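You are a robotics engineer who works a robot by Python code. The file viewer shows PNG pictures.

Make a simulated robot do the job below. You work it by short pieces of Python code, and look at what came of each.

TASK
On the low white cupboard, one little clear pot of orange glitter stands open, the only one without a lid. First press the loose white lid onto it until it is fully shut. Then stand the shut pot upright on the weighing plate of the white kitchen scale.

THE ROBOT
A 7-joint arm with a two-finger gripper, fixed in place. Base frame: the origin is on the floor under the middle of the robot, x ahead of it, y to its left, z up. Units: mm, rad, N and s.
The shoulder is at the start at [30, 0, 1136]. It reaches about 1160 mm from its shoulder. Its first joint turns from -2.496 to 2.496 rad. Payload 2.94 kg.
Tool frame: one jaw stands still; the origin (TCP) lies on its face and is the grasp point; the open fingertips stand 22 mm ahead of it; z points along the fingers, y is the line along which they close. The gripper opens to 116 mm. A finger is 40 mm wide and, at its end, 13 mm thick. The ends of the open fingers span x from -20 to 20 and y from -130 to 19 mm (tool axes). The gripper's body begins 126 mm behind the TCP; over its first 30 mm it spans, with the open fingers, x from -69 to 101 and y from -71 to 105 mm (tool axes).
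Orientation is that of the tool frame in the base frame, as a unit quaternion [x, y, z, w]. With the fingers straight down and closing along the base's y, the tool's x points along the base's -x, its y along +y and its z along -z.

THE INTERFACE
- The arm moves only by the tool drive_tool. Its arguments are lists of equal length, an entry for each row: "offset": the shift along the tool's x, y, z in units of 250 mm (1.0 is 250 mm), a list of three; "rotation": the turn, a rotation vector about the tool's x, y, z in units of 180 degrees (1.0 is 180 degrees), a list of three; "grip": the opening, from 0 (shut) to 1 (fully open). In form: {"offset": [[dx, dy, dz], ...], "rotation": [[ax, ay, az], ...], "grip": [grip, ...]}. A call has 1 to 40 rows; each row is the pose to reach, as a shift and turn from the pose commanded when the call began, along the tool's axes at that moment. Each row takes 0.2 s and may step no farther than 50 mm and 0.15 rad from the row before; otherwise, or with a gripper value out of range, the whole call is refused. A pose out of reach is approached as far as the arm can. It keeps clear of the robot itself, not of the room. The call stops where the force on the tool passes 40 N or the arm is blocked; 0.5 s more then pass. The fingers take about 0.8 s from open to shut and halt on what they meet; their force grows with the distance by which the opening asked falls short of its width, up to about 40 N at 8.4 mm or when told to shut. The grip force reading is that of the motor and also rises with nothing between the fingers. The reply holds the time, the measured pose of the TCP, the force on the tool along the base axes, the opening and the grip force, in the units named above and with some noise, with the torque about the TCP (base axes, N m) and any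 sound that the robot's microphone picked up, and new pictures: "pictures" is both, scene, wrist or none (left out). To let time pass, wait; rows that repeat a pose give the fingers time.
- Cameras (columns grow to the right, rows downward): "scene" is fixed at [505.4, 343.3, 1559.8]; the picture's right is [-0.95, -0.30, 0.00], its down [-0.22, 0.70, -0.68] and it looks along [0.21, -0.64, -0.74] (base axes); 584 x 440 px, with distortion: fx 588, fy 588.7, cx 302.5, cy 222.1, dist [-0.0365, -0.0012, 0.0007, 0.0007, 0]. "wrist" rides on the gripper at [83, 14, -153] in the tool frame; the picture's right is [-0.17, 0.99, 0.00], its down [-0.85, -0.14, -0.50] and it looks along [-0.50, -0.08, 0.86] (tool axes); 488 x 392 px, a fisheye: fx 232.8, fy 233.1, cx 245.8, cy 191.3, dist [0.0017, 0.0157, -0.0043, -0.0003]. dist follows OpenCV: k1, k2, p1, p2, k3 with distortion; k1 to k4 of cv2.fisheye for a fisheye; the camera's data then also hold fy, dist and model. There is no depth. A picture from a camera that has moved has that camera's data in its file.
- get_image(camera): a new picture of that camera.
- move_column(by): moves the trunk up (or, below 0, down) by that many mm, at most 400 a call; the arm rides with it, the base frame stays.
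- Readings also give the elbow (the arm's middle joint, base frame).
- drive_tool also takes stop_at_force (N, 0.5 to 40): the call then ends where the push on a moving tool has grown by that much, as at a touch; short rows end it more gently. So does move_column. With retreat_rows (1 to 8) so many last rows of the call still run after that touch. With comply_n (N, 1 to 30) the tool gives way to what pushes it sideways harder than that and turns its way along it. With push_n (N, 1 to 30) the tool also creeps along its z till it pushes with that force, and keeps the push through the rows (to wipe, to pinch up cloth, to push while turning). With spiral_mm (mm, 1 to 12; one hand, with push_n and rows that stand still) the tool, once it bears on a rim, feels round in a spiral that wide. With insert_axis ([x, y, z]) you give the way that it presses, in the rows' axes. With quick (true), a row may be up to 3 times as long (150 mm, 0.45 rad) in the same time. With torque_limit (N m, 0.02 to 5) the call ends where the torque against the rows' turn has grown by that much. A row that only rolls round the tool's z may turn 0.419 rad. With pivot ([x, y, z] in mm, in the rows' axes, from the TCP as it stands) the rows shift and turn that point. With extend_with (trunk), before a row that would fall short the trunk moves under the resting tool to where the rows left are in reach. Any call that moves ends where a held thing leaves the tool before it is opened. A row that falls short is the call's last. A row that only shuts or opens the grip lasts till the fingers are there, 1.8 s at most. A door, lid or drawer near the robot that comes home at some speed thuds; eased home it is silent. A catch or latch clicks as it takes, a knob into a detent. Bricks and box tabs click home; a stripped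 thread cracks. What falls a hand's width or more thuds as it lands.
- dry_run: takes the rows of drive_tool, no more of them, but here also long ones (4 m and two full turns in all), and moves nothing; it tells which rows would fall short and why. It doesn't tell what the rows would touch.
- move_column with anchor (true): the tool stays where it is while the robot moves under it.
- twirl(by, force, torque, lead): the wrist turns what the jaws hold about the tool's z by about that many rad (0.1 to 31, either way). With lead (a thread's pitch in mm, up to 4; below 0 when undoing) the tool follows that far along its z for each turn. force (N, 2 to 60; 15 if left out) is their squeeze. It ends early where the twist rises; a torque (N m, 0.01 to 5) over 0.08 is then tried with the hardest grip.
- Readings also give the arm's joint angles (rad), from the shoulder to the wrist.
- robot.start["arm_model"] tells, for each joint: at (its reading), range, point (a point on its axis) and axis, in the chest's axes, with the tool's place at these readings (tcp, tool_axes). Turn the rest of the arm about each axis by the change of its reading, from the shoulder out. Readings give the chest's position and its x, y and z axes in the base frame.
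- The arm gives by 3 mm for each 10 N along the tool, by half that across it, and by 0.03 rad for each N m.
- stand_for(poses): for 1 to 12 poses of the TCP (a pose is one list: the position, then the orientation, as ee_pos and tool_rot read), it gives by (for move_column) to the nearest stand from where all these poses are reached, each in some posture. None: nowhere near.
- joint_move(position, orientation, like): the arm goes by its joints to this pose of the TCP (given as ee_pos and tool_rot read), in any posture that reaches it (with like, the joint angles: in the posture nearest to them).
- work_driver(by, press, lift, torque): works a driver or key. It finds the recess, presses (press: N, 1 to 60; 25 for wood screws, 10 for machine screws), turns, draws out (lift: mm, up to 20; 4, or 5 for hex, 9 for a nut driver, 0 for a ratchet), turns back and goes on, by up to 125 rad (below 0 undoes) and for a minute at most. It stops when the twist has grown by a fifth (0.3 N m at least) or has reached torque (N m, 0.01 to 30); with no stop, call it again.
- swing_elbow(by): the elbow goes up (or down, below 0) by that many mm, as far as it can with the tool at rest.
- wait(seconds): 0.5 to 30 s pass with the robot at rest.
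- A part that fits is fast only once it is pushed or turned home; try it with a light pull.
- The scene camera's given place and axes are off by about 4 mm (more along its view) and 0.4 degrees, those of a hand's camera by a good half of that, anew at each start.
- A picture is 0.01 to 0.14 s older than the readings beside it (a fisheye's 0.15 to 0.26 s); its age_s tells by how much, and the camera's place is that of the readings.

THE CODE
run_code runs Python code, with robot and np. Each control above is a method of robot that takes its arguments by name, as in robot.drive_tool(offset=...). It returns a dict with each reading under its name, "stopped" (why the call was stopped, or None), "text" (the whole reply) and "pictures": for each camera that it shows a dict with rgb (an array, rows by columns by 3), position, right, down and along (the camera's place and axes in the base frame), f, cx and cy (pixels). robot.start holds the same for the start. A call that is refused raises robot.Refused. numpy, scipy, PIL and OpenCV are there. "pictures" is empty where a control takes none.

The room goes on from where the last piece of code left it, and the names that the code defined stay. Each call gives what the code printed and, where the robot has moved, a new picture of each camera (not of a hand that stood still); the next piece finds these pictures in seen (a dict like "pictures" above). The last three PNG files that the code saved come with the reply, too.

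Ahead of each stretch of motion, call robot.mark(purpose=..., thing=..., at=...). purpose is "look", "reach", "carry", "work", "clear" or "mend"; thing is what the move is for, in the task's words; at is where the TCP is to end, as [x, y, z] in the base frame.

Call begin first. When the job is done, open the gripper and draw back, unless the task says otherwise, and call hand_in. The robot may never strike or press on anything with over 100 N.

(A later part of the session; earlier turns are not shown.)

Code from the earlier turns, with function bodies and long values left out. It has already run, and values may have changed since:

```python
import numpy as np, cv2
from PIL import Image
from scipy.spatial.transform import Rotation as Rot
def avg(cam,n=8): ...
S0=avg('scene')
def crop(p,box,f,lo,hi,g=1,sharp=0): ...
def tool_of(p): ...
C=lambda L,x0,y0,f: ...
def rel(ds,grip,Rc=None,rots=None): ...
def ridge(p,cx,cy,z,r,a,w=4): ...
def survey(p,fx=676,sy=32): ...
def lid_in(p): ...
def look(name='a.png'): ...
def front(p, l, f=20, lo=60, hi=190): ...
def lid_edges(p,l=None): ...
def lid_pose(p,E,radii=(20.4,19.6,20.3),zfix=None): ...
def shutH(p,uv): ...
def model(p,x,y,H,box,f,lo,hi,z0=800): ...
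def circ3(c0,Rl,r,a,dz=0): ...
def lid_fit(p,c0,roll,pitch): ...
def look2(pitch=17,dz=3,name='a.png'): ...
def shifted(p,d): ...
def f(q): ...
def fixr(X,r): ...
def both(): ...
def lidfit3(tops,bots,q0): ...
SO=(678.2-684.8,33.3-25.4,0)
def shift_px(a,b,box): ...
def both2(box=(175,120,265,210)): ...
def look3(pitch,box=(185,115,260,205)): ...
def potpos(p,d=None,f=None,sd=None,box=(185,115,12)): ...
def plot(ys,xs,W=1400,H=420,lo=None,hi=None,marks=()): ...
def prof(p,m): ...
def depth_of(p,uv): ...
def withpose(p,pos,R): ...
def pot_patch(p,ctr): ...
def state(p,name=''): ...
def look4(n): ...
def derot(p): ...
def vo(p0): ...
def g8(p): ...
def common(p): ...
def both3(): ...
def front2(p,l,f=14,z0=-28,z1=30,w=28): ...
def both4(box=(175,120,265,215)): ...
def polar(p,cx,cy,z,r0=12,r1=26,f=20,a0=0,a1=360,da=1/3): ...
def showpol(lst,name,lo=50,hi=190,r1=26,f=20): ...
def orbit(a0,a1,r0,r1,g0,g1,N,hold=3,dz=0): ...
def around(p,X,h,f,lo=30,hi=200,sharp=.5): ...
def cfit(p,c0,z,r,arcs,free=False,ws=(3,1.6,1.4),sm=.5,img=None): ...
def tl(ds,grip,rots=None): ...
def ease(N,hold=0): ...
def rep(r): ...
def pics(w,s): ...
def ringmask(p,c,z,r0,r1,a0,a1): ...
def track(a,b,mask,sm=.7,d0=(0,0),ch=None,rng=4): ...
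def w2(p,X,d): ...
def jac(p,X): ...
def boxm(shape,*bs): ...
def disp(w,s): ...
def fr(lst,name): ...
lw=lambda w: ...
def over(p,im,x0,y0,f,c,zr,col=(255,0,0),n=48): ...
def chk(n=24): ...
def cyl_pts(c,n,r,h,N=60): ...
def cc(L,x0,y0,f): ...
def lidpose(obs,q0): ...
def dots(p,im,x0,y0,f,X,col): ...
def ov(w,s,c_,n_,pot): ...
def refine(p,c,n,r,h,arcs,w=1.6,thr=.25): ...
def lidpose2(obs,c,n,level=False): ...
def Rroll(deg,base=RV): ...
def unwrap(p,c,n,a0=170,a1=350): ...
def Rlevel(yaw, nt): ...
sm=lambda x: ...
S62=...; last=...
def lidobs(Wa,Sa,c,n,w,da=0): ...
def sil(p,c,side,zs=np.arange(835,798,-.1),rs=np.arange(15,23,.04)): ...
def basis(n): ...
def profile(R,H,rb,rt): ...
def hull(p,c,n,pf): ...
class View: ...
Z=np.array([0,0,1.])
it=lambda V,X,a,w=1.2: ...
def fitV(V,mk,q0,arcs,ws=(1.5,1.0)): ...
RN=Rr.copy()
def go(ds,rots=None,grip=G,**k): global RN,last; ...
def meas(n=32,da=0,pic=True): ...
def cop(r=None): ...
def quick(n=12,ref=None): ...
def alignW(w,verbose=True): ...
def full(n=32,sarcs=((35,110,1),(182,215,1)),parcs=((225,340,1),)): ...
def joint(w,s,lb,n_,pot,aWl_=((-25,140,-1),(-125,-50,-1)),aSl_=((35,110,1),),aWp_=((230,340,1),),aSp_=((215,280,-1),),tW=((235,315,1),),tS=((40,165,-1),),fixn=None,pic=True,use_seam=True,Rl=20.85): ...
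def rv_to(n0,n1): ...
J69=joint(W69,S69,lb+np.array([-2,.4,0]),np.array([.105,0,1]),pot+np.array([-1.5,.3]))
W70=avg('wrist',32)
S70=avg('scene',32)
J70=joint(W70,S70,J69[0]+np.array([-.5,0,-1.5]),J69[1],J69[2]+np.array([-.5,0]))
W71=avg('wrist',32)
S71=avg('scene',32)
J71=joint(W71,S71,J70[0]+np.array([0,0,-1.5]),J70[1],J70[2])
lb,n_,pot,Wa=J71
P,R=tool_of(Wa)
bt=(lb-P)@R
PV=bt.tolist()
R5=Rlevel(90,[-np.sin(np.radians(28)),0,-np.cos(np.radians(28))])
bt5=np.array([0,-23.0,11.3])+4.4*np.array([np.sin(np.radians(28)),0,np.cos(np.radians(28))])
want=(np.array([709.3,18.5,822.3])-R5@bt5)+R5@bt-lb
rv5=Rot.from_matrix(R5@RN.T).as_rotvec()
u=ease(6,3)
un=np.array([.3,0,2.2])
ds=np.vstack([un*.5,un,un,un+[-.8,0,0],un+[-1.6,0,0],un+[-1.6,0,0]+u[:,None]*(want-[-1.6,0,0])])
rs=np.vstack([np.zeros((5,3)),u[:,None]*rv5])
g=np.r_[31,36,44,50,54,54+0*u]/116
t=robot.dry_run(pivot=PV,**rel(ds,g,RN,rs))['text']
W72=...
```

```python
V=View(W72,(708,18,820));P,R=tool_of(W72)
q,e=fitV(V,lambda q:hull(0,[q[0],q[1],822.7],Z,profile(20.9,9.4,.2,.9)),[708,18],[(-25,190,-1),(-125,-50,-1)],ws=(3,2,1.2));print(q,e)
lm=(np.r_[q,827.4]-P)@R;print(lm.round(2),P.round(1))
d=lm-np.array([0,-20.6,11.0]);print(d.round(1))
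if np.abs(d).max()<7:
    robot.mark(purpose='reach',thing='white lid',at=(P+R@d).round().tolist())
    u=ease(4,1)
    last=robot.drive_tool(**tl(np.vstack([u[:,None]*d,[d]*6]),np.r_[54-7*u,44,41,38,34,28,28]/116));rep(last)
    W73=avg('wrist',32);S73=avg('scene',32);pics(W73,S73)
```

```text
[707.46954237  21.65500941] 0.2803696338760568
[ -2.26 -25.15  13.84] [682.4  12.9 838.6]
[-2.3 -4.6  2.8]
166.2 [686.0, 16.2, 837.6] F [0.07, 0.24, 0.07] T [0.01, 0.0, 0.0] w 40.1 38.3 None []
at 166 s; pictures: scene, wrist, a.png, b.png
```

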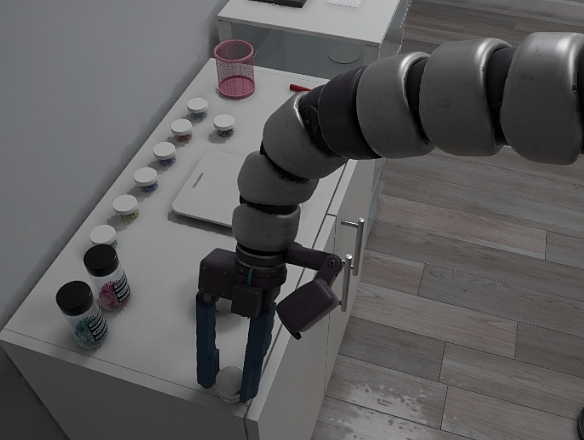

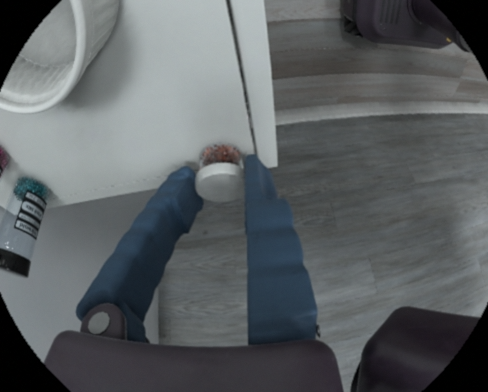

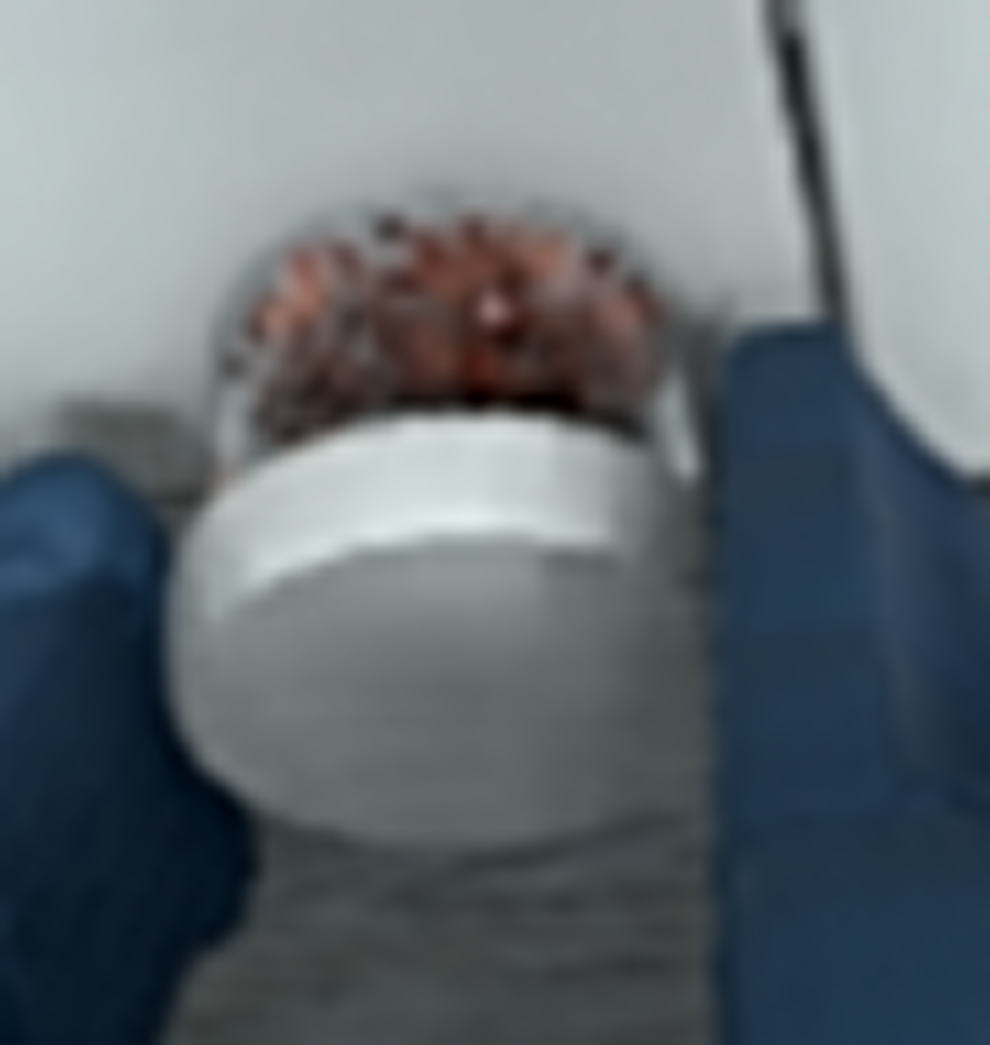

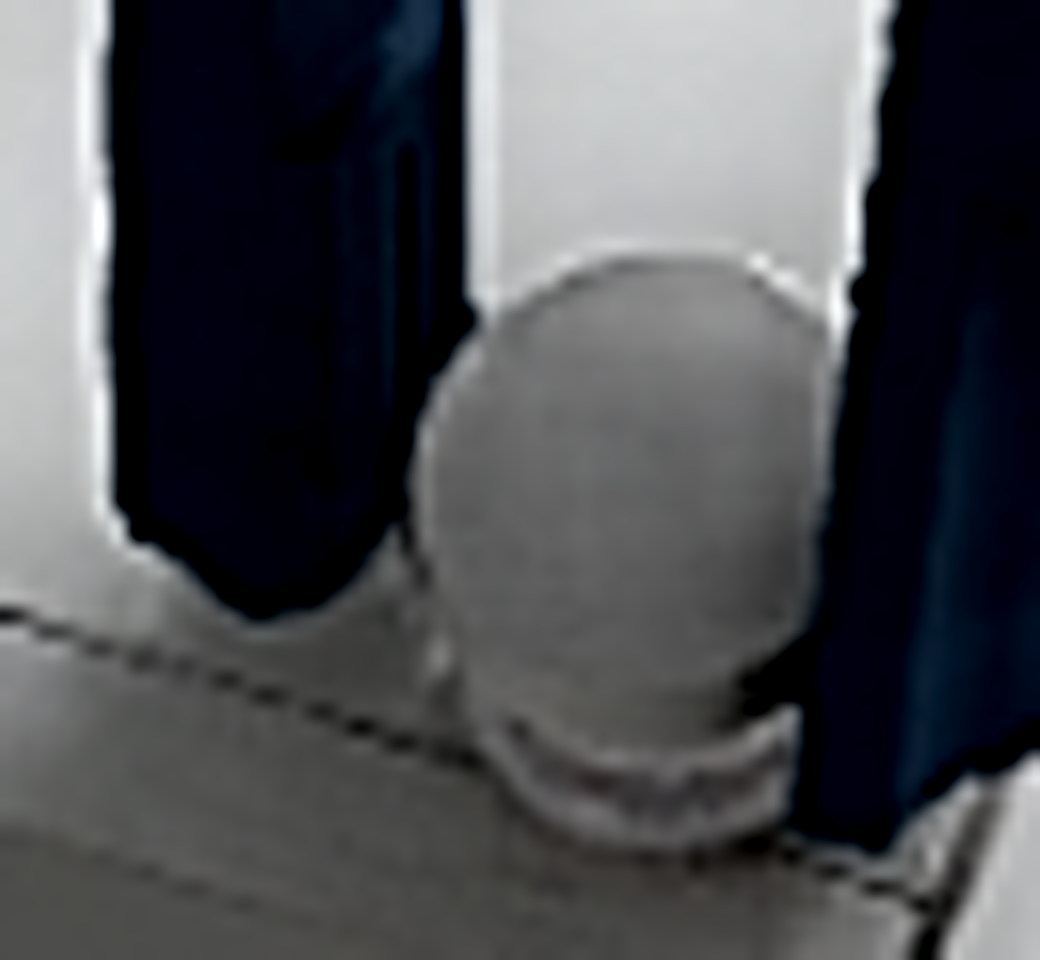

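```python
G2=28/116
bt=np.array([0,-19.3,11.0])+4.6*np.array([np.sin(np.radians(28)),0,np.cos(np.radians(28))]);PV=bt.tolist();NT=Z@RN
mG=boxm(W73['rgb'].shape,(204,144,240,160));mL=boxm(W73['rgb'].shape,(203,168,234,183),(205,197,235,205))
robot.mark(purpose='work',thing='white lid',at=[686,16,835])
z=np.r_[np.linspace(1,9,7),9,9]
go(np.c_[-.15*z,-.05*z,-z],z[:,None]*np.array([-.0005,.0008,0]),G2);print('CoP',cop());W74=quick(ref=W73);print(last['text'])
```

```text
168.1 [688.5, 13.7, 835.8] F [-1.71, 1.19, 16.42] T [0.16, -0.22, 0.01] w 40.1 38.0 None [('heard', 'snap')]
CoP [-4.3  3.6]
lid bottom (read) [706.8  21.  820.6] n [-0.002 -0.011  1.   ] pot px (array([0.26, 1.59]), 3.23) lid px (array([-0.03, -0.01]), 1.25)
time: 168.1
ee_pos: [688.5, 13.7, 835.8]
tool_rot: [0.687, -0.683, -0.175, -0.175]
wrist_force: [-1.0, 1.1, 15.7]
mean force: [-1.71, 1.19, 16.42]
wrist_torque: [0.16, -0.22, 0.01]
grip_width: 40.1
grasp_force: 38.0
joint angles: [0.136, 0.546, 0.061, 0.12, 0.524, 0.403, -2.068]
elbow: [511.5, -100.4, 1249.3]
joints allow a turn about the tool's z of: [5.061, -1.222]
trunk travel left (down, up): [-327.0, 163.0]
chest position: [0.9, -0.5, 1233.5]
chest axes: [[1.0, 0.0, -0.0013], [0.0, 1.0, 0.0004], [0.0013, -0.0004, 1.0]]
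heard: snap
stops so far: 1, the hardest at 49 N
at 168 s; pictures: scene, wrist, b.png
```

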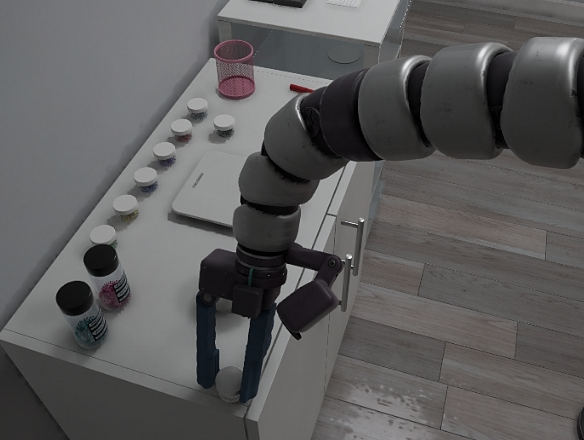

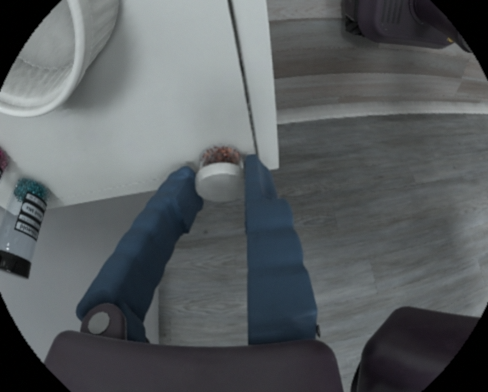

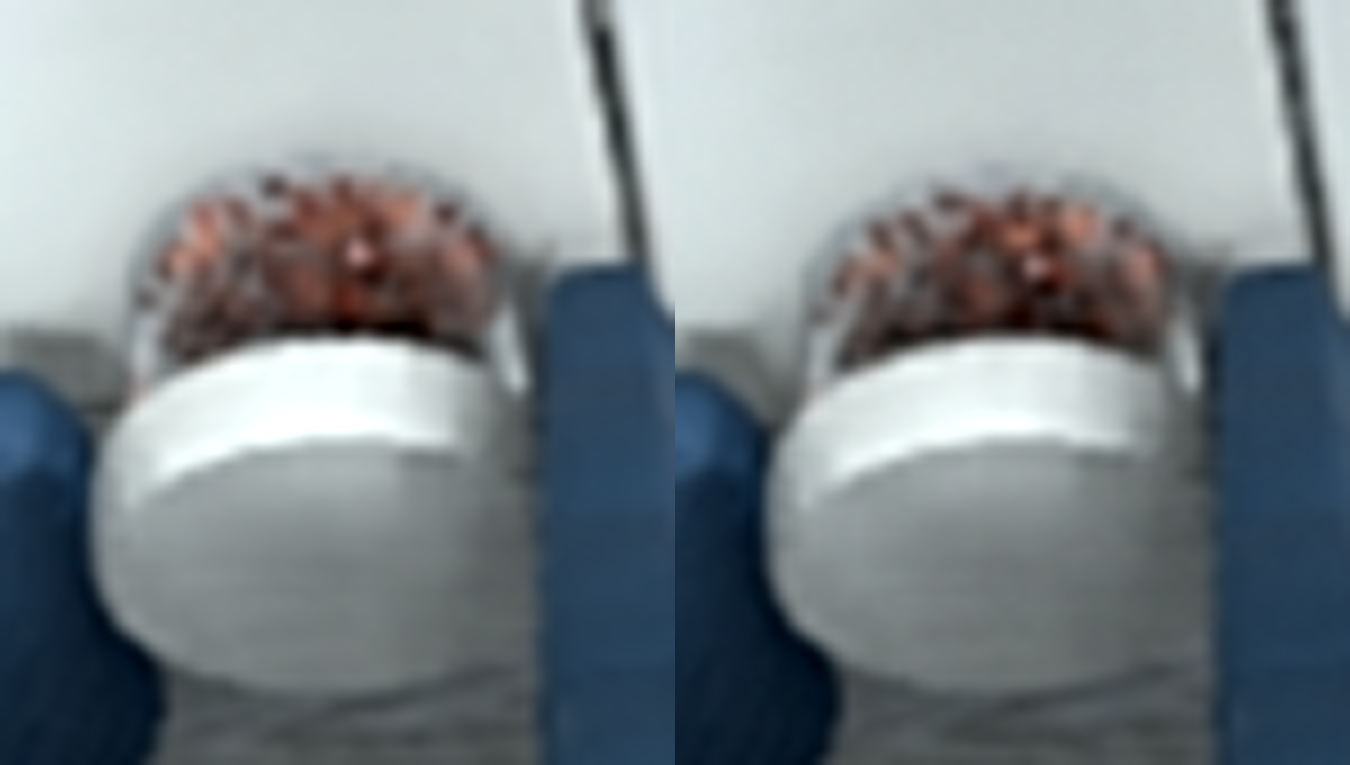

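```python
z=np.r_[1,2,3,3,3]
go(np.c_[-.25*z,0*z,-z],z[:,None]*np.array([-.0005,.0008,0]),G2);W75=quick(ref=W74)
z=np.r_[2,4.5,7,9.5,12,15,18,20,20,20];k=np.clip(z/10.5,0,1)
go(np.c_[2.0*k,.4*k,z],k[:,None]*np.array([.006,-.0096,0]),G2);W76=quick(24,ref=W74);S76=avg('scene',24)
Image.fromarray(crop(S76,(190,345,255,405),16,15,150,.9,.5)).save('a.png')
```

```text
169.2 [688.5, 13.4, 835.7] F [-0.87, 2.18, 24.01] T [0.21, -0.31, 0.04] w 40.1 37.8 None []
lid bottom (read) [707.1  21.  820.2] n [-0.007 -0.012  1.   ] pot px (array([-0.02, -0.  ]), 1.52) lid px (array([-0.03, -0.02]), 0.66)
171.3 [686.9, 14.2, 845.1] F [0.04, -0.04, 0.0] T [0.01, -0.02, 0.01] w 40.1 37.9 None []
lid bottom (read) [706.9  21.4 829.8] n [ 0.006 -0.006  1.   ] pot px (array([-0.33, -0.35]), 4.18) lid px (array([ 0.05, -0.12]), 1.55)
at 171 s; pictures: scene, wrist, b.png, a.png
```

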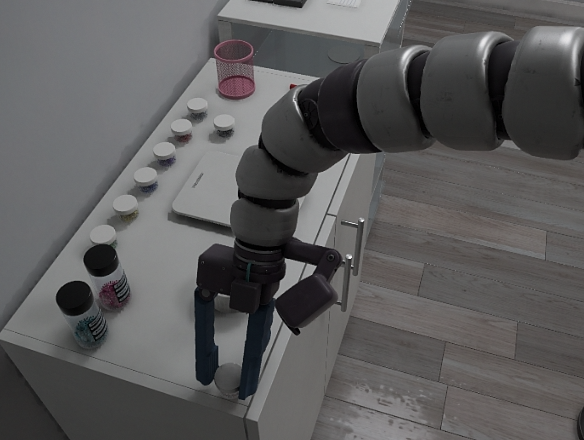

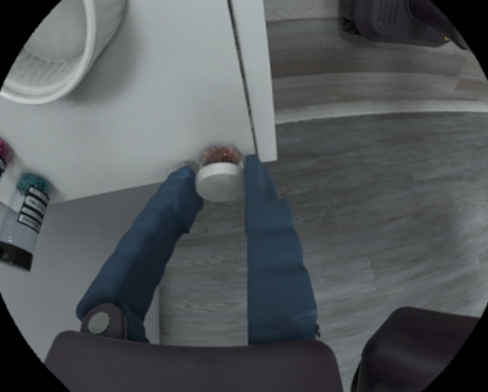

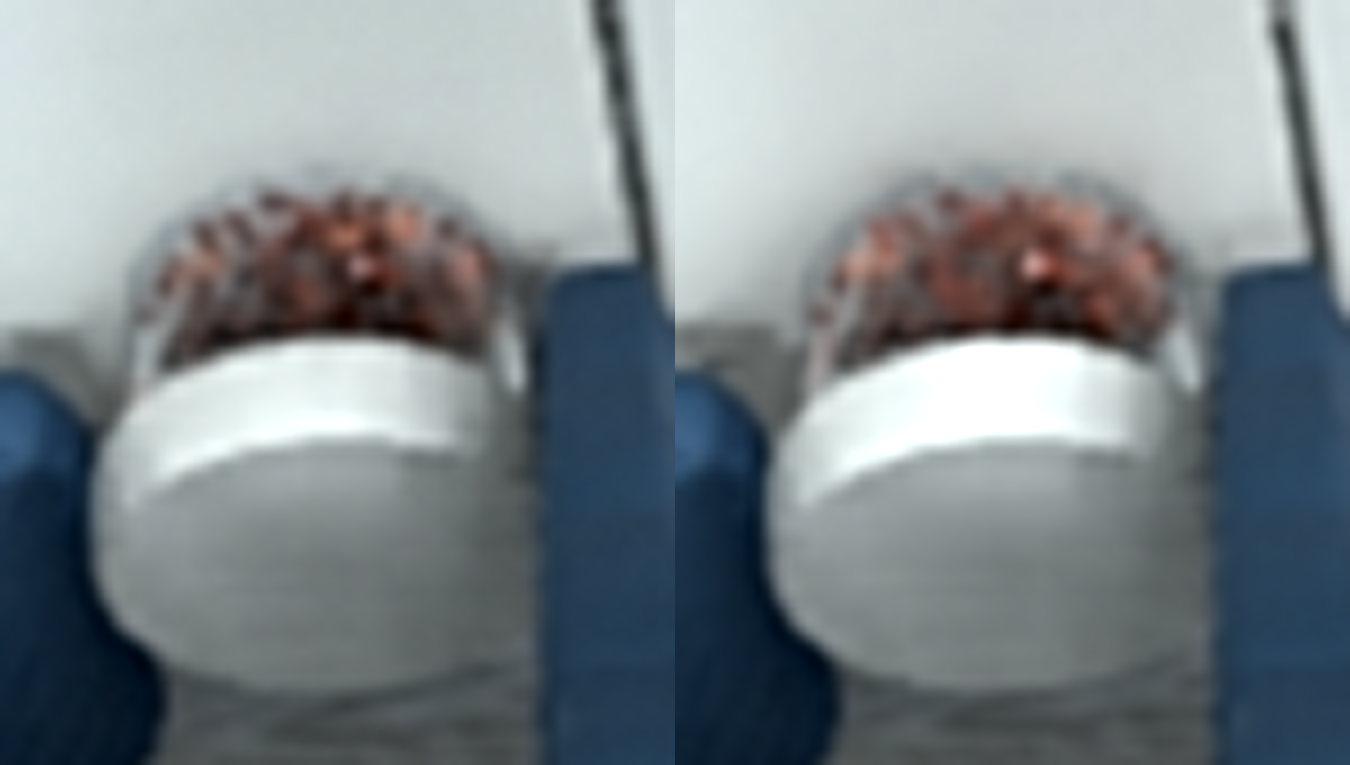

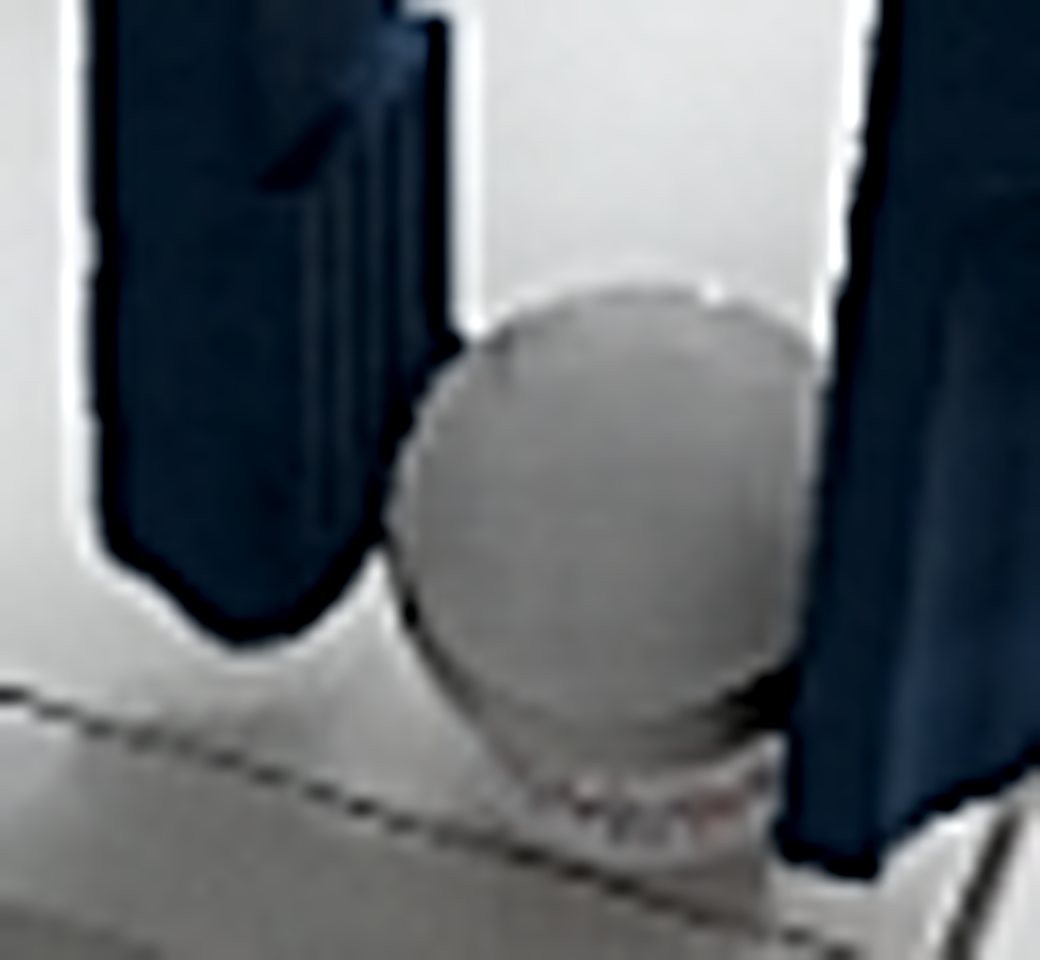

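```python
TG=np.array([829,-342,818.])
ims=[]
for s in (S0,S62):
    if 'f32' not in s: s['f32']=s['rgb'].astype(np.float32)
    Sa=shifted(s,SO);im=crop(Sa,(160,130,330,255),4,20,170,1,.5);dots(Sa,im,160,130,4,cyl_pts(TG,Z,19,0,24),(255,0,0));ims.append(im)
Image.fromarray(np.hstack(ims)).save('a.png')
P,R=tool_of(W76);B0=P+R@bt
from math import comb
def bez(pts,N,hold=0):
    pts=np.array(pts,float);t=np.linspace(0,1,400);n=len(pts)-1
    B=sum(comb(n,i)*(t**i*(1-t)**(n-i))[:,None]*pts[i] for i in range(n+1));L=np.r_[0,np.cumsum(np.linalg.norm(np.diff(B,axis=0),axis=1))]
    u=ease(N,hold);return np.stack([np.interp(u*L[-1],L,B[:,i]) for i in range(3)],1),u
B1=TG+[0,0,21.5+14]
X,u=bez([B0,B0+[0,0,85],[750,-90,925],B1+[-5,15,60],B1],26,1)
ya=np.radians(-112)*u
print(np.c_[X,np.degrees(ya),np.hypot(X[:,0]-772,X[:,1]+141)].round(0))
kwc=(X-B0,np.c_[0*u,0*u,ya])
print(robot.dry_run(pivot=PV,**rel(np.vstack([kwc[0],kwc[0][-1]-[0,0,17]]),G2,RN,np.vstack([kwc[1],kwc[1][-1]])))['text'])
```

```text
[[ 707.   21.  832.   -0.  175.]
 [ 707.   21.  837.   -2.  175.]
 [ 708.   20.  846.   -4.  173.]
 [ 709.   16.  857.   -7.  169.]
 [ 712.    9.  869.  -11.  161.]
 [ 716.   -3.  880.  -15.  149.]
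 [ 721.  -19.  889.  -20.  132.]
 [ 728.  -37.  896.  -25.  113.]
 [ 735.  -57.  902.  -31.   92.]
 [ 743.  -79.  905.  -37.   69.]
 [ 750. -102.  908.  -43.   45.]
 [ 758. -125.  909.  -50.   21.]
 [ 766. -149.  909.  -56.   10.]
 [ 774. -173.  908.  -62.   32.]
 [ 782. -196.  907.  -69.   56.]
 [ 789. -219.  904.  -75.   80.]
 [ 797. -241.  901.  -81.  103.]
 [ 803. -262.  897.  -87.  125.]
 [ 809. -281.  892.  -92.  145.]
 [ 815. -298.  887.  -97.  163.]
 [ 820. -313.  881. -101.  178.]
 [ 824. -325.  874. -105.  191.]
 [ 826. -334.  867. -108.  200.]
 [ 828. -339.  860. -110.  206.]
 [ 829. -341.  855. -112.  208.]
 [ 829. -342.  854. -112.  209.]
 [ 829. -342.  854. -112.  209.]]
would fall short: row 25, 26, 27, 28 (row 25: joint 2 at its end (1 is at the shoulder); short by 4.0 mm and 0.017 rad; the last pose is in reach with the trunk moved by -50.0 mm; with extend_with the robot looks for a place from which the rows are in reach)
at 171 s; pictures: scene, wrist, a.png
```

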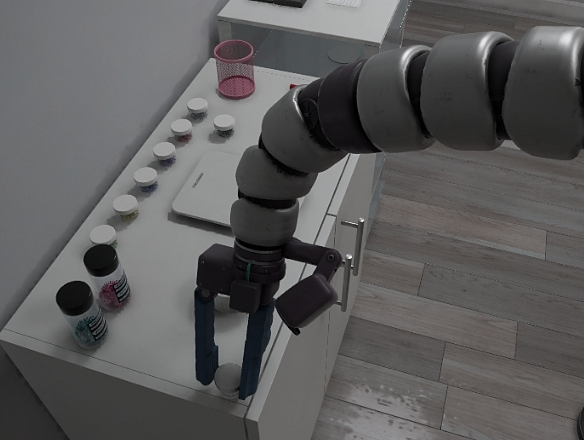

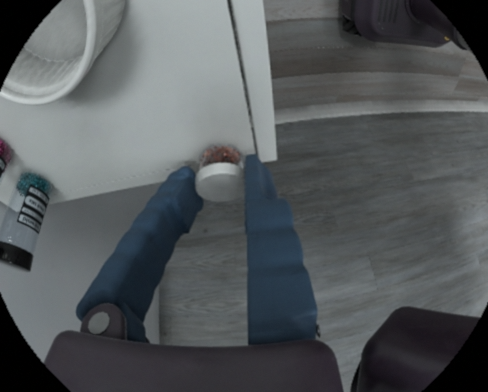

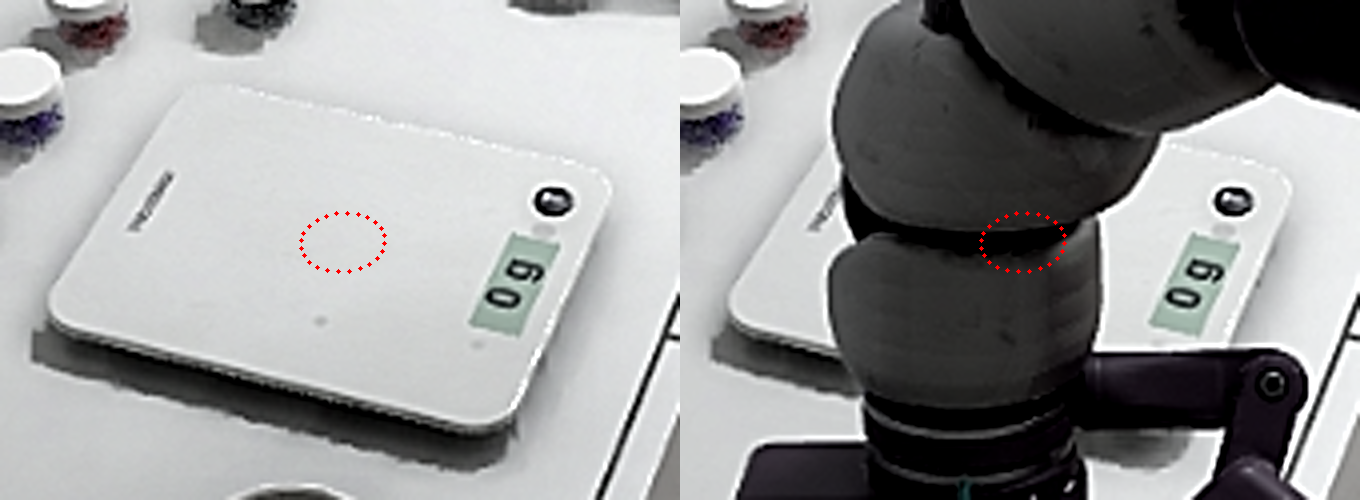

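```python
def plan(tx,ty,yaw):
    B1=np.array([tx,ty,818+21.5+12]);X,u=bez([B0,B0+[0,0,85],[750,-90,920],B1+[-5,15,55],B1],25,0);ya=np.radians(yaw-90)*u
    return X-B0,np.c_[0*u,0*u,ya]
for tx,ty in ((829,-335),(826,-333),(823,-332),(820,-330),(816,-328)):
    o=[]
    for yaw in (-18,-26,-34):
        a,b=plan(tx,ty,yaw);o.append(robot.dry_run(pivot=PV,**rel(np.vstack([a,a[-1]-[0,0,16]]),G2,RN,np.vstack([b,b[-1]])))['text'][:38])
    print(tx,ty,o)
```

```text
829 -335 ['would fall short: row 26 (row 26: join', 'would fall short: row 25, 26 (row 25: ', 'would fall short: row 23, 24, 25, 26 (']
826 -333 ['every row is in reach', 'would fall short: row 26 (row 26: join', 'would fall short: row 24, 25, 26 (row ']
823 -332 ['every row is in reach', 'every row is in reach', 'would fall short: row 25, 26 (row 25: ']
820 -330 ['every row is in reach', 'every row is in reach', 'would fall short: row 26 (row 26: join']
816 -328 ['every row is in reach', 'every row is in reach', 'every row is in reach']
at 171 s; pictures: scene, wrist
```

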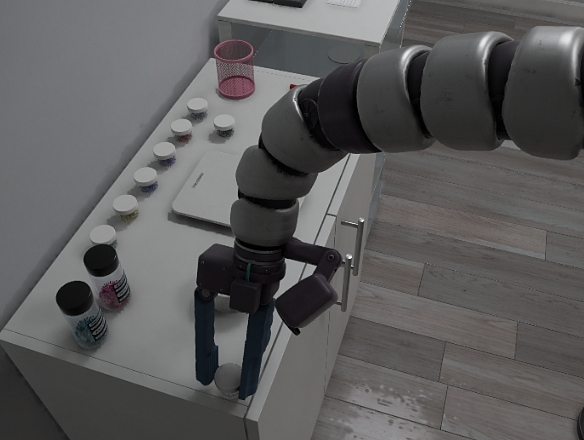

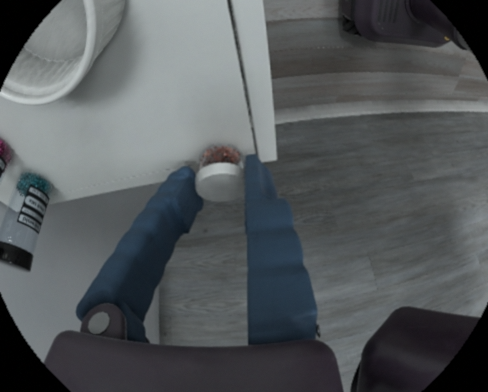

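```python
a,b=plan(825,-332,-12)
t=robot.dry_run(pivot=PV,**rel(np.vstack([a,a[-1]-[0,0,18]]),G2,RN,np.vstack([b,b[-1]])))['text'];print(t)
if t.startswith('every'):
    Rf=Rot.from_rotvec(b[-1]).as_matrix()@RN
    robot.mark(purpose='carry',thing='shut pot of orange glitter',at=(np.array([825,-332,839.5])-Rf@bt).round().tolist())
    go(a,b,G2);print(last['joint angles']);W77=quick(16,ref=W76)
```

```text
every row is in reach
177.5 [824.8, -312.2, 864.9] F [0.7, -0.4, -1.1] T [0.02, -0.07, -0.01] w 40.1 39.0 None []
[0.269, 0.616, 0.099, -0.017, 0.213, 0.3, -0.332]
lid bottom (read) [ 825.7 -331.8  849.9] n [ 0.005 -0.005  1.   ] pot px (array([-7.27, -3.69]), 7.12) lid px (array([-3.54,  1.64]), 14.16)
at 178 s; pictures: scene, wrist, b.png
```

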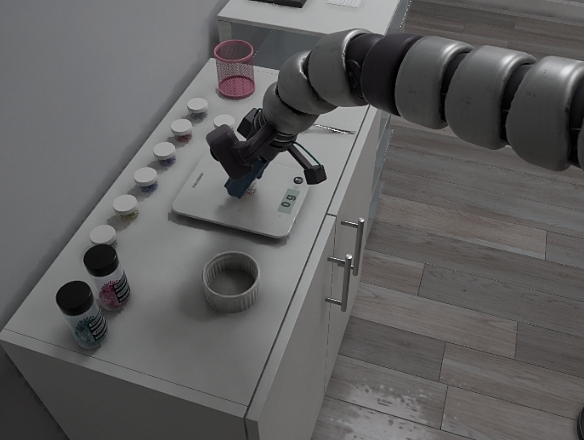

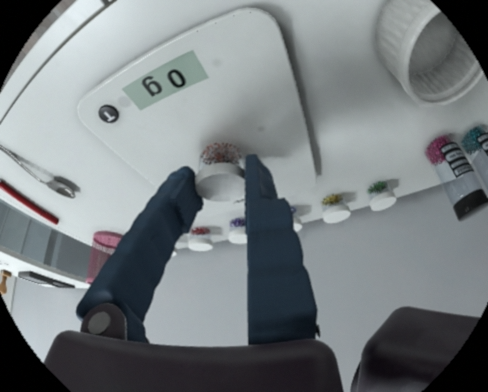

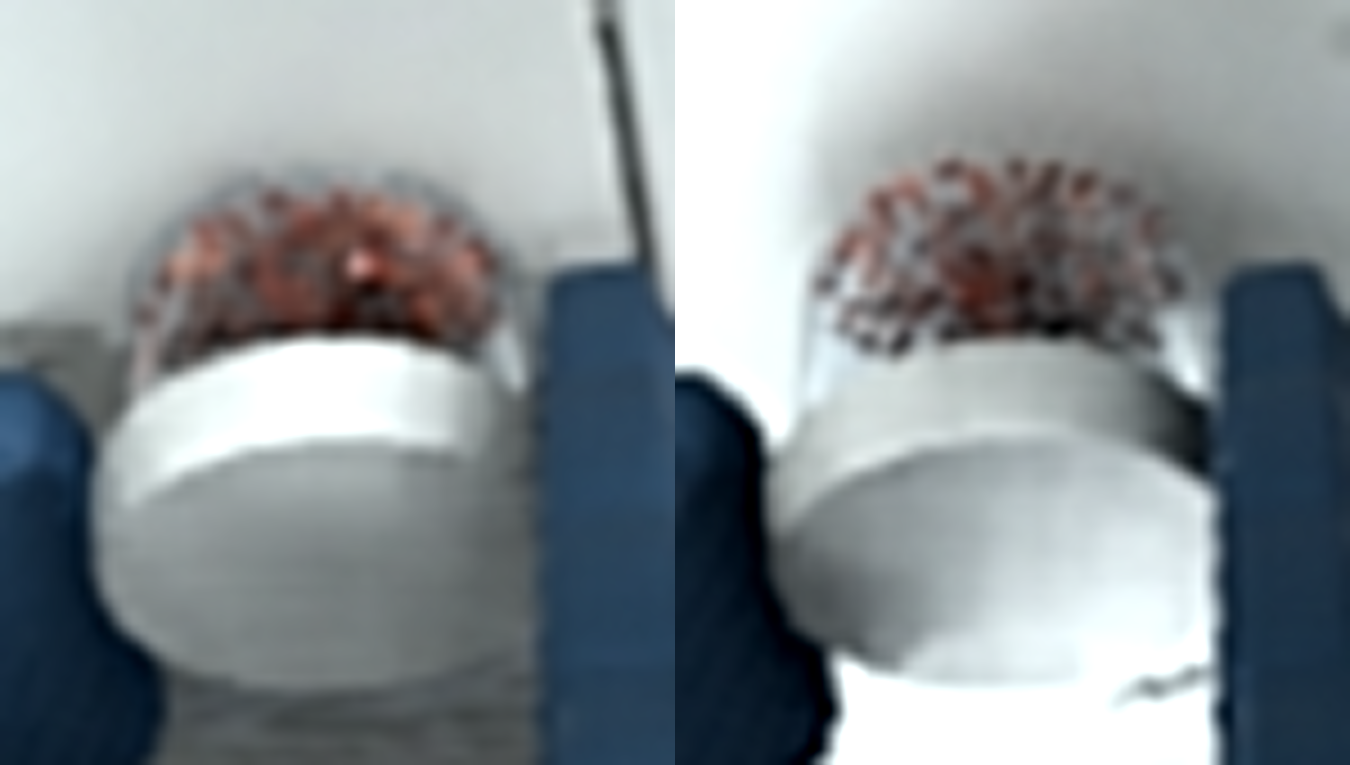

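```python
print(last['text'])
W78=avg('wrist',32)
red=np.array([1,-.5,-.5])
for w in (W73,W74,W76,W77,W78): print(track(W74,w,mG,ch=red,rng=5))
Image.fromarray(np.hstack([crop(x,(192,135,250,208),8,lo,hi,1,.7) for x,lo,hi in ((W74,20,170),(W77,20,220),(W78,20,220))])).save('b.png')
def col(w,u0,u1): return w['f32'][:,u0:u1].mean((1,2))
for w in (W74,W76,W77,W78):
    print(np.round(col(w,221,224)[158:178]).astype(int),np.round(col(w,219,224)[197:206]).astype(int))
```

```text
time: 177.5
ee_pos: [824.8, -312.2, 864.9]
tool_rot: [0.099, 0.966, -0.023, 0.239]
wrist_force: [0.7, -0.4, -1.1]
wrist_torque: [0.02, -0.07, -0.01]
grip_width: 40.1
grasp_force: 39.0
joint angles: [0.269, 0.616, 0.099, -0.017, 0.213, 0.3, -0.332]
elbow: [490.7, -186.7, 1206.7]
joints allow a turn about the tool's z of: [3.316, -2.793]
trunk travel left (down, up): [-327.0, 163.0]
chest position: [2.9, -0.8, 1233.2]
chest axes: [[1.0, -0.0001, -0.0025], [0.0001, 1.0, 0.0011], [0.0025, -0.0011, 1.0]]
stops so far: 1, the hardest at 49 N
(array([-0.3 , -1.74]), 2.59)
(array([ 0., -0.]), 0.0)
(array([-0.47, -0.39]), 2.79)
(array([-0.39, -4.44]), 5.5)
(array([-0.36, -4.42]), 5.46)
[ 45  39  36  48  88 136 153 156 158 159 160 161 164 169 166 145 124 115
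 115 115] [88 86 85 84 78 69 63 63 63]
[ 47  43  41  49  97 158 179 181 179 179 178 178 180 182 180 156 131 121
 120 121] [93 92 91 89 80 69 65 64 62]
[ 49  52  48  52  80 113 124 126 128 129 131 133 135 139 143 135 125 121
 122 124] [158 158 156 157 168 179 184 184 184]
[ 49  52  48  51  79 111 122 124 126 127 129 131 133 137 141 133 123 119
 121 122] [156 156 154 155 166 177 182 182 181]
at 178 s; pictures: b.png
```

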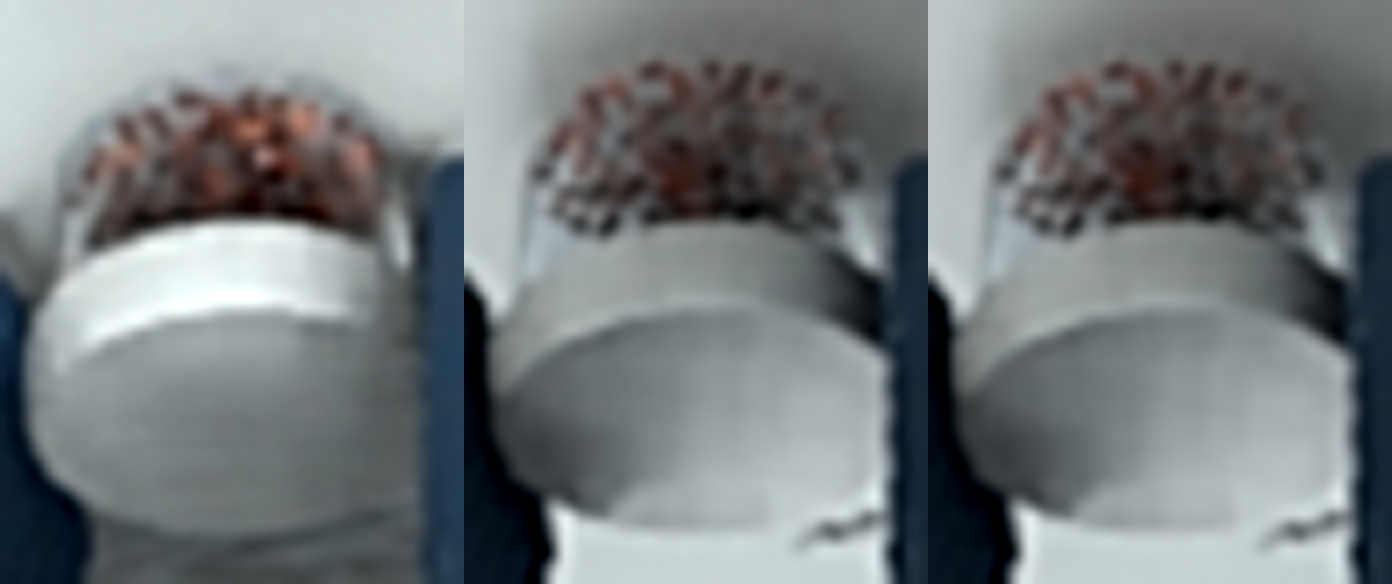

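```python
r=robot.get_image(camera='scene');print(r['text'],{k:v for k,v in r.items() if k not in('pictures','text')})
W79=avg('wrist',48);S79=avg('scene',48);print(track(W78,W79,mG))
Image.fromarray(np.hstack([crop(x,(192,130,252,185),12,lo,hi,1,1) for x,lo,hi in ((W76,70,160),(W79,60,170))])).save('a.png')
Sa=shifted(S79,SO);P,R=tool_of(W79);lb=P+R@bt;print(lb)
im=crop(Sa,(222,165,272,205),14,20,150,1,.5);im2=im.copy()
dots(Sa,im2,222,165,14,cyl_pts(lb,Z,20.7,0,40),(255,255,0));dots(Sa,im2,222,165,14,cyl_pts(lb,Z,18,21,40),(0,255,0));dots(Sa,im2,222,165,14,cyl_pts(lb,Z,20.3,-9,40),(255,0,0))
Image.fromarray(np.hstack([im,im2])).save('b.png')
Image.fromarray(cv2.resize(W79['rgb'],None,fx=2.5,fy=2.5,interpolation=cv2.INTER_CUBIC)).save('c.png')
```

```text
taken {'stopped': None, 'taken': ''}
(array([-0., -0.]), 0.07)
[ 825.68567499 -331.83475004  849.86124769]
at 178 s; pictures: a.png, b.png, c.png
```

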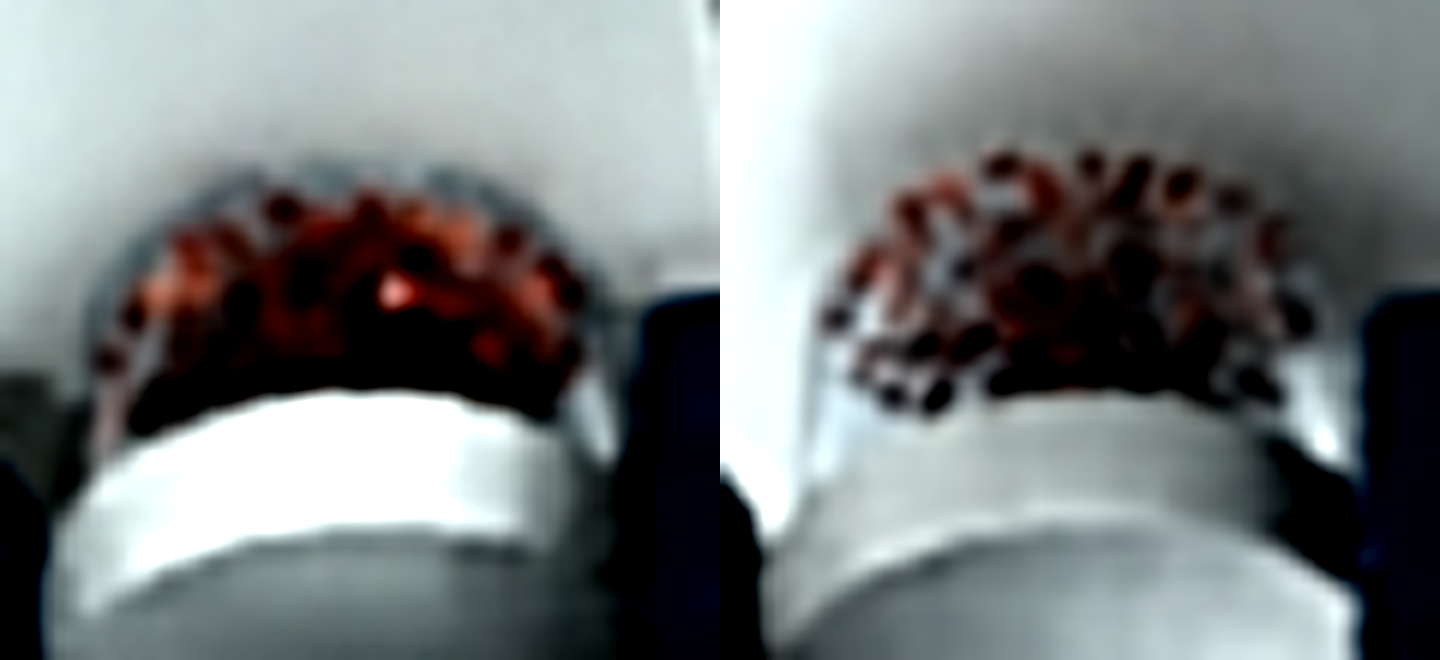

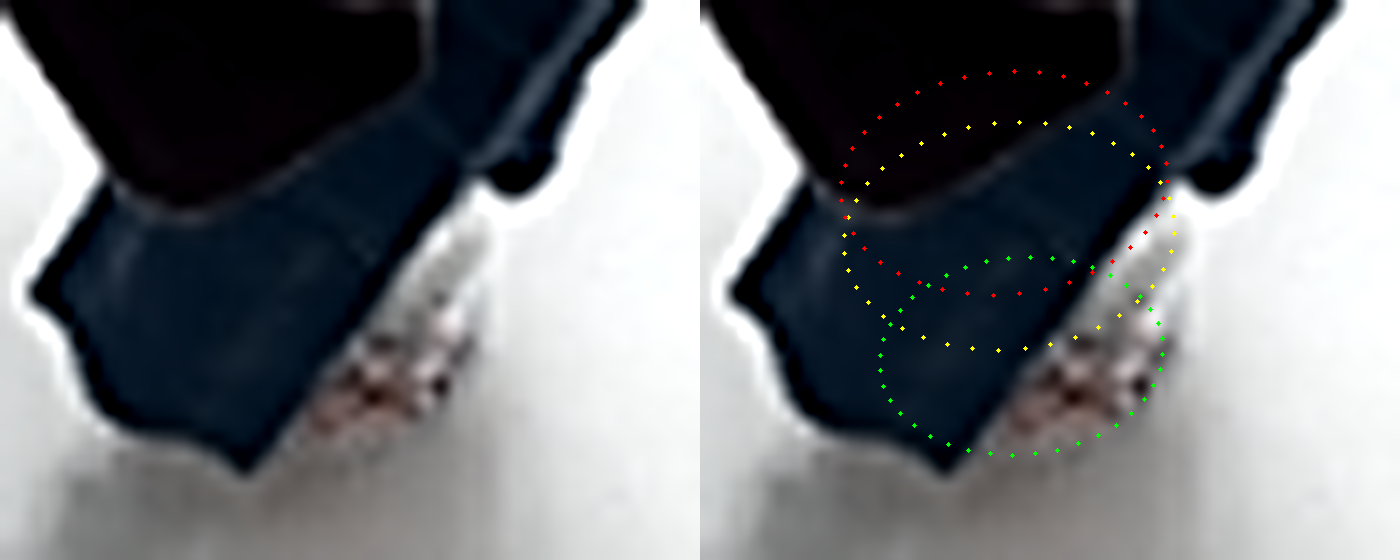

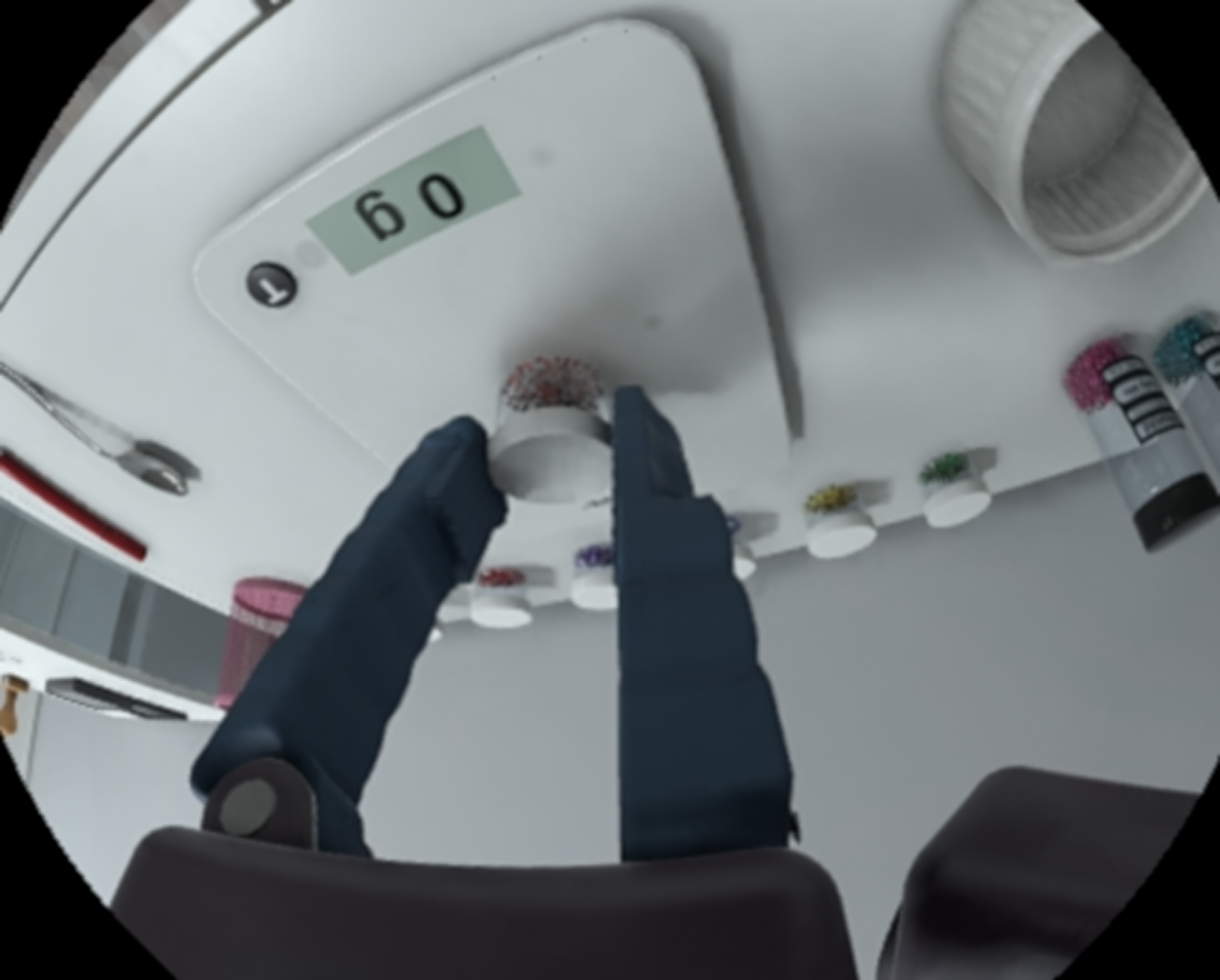

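```python
P,R=tool_of(W79);B0=P+R@bt;B1=np.array([860,-172,827.])
X,u=bez([B0,B0+[8,40,14],B1+[-2,-8,55],B1],10,0)
print(X.round(0))
print(robot.dry_run(pivot=PV,**rel(np.vstack([X-B0,X[-1]-B0-[0,0,20]]),G2,RN))['text'])
Sa=shifted(S79,SO);im=crop(Sa,(150,190,300,320),7,20,170,1,.5)
dots(Sa,im,150,190,7,cyl_pts([860,-172,800],Z,19,0,24),(255,0,0));dots(Sa,im,150,190,7,cyl_pts([772,-141,846],Z,43,0,40),(0,255,0))
dots(Sa,im,150,190,7,np.c_[np.arange(730,940,8),np.full(27,-254),np.full(27,818)],(0,0,255))
Image.fromarray(im).save('a.png')
im=crop(W79,(150,0,488,240),3,20,220,1,.5)
dots(W79,im,150,0,3,cyl_pts([860,-172,800],Z,19,0,24),(255,0,0));dots(W79,im,150,0,3,cyl_pts([772,-141,846],Z,43,0,40),(0,255,0));dots(W79,im,150,0,3,np.c_[np.arange(730,940,8),np.full(27,-254),np.full(27,818)],(0,0,255))
Image.fromarray(im).save('b.png')
```

```text
[[ 827. -327.  851.]
 [ 829. -314.  855.]
 [ 833. -295.  859.]
 [ 838. -271.  863.]
 [ 844. -245.  864.]
 [ 850. -218.  863.]
 [ 855. -195.  856.]
 [ 858. -179.  844.]
 [ 860. -173.  832.]
 [ 860. -172.  827.]]
every row is in reach
at 178 s; pictures: scene, wrist, a.png, b.png
```

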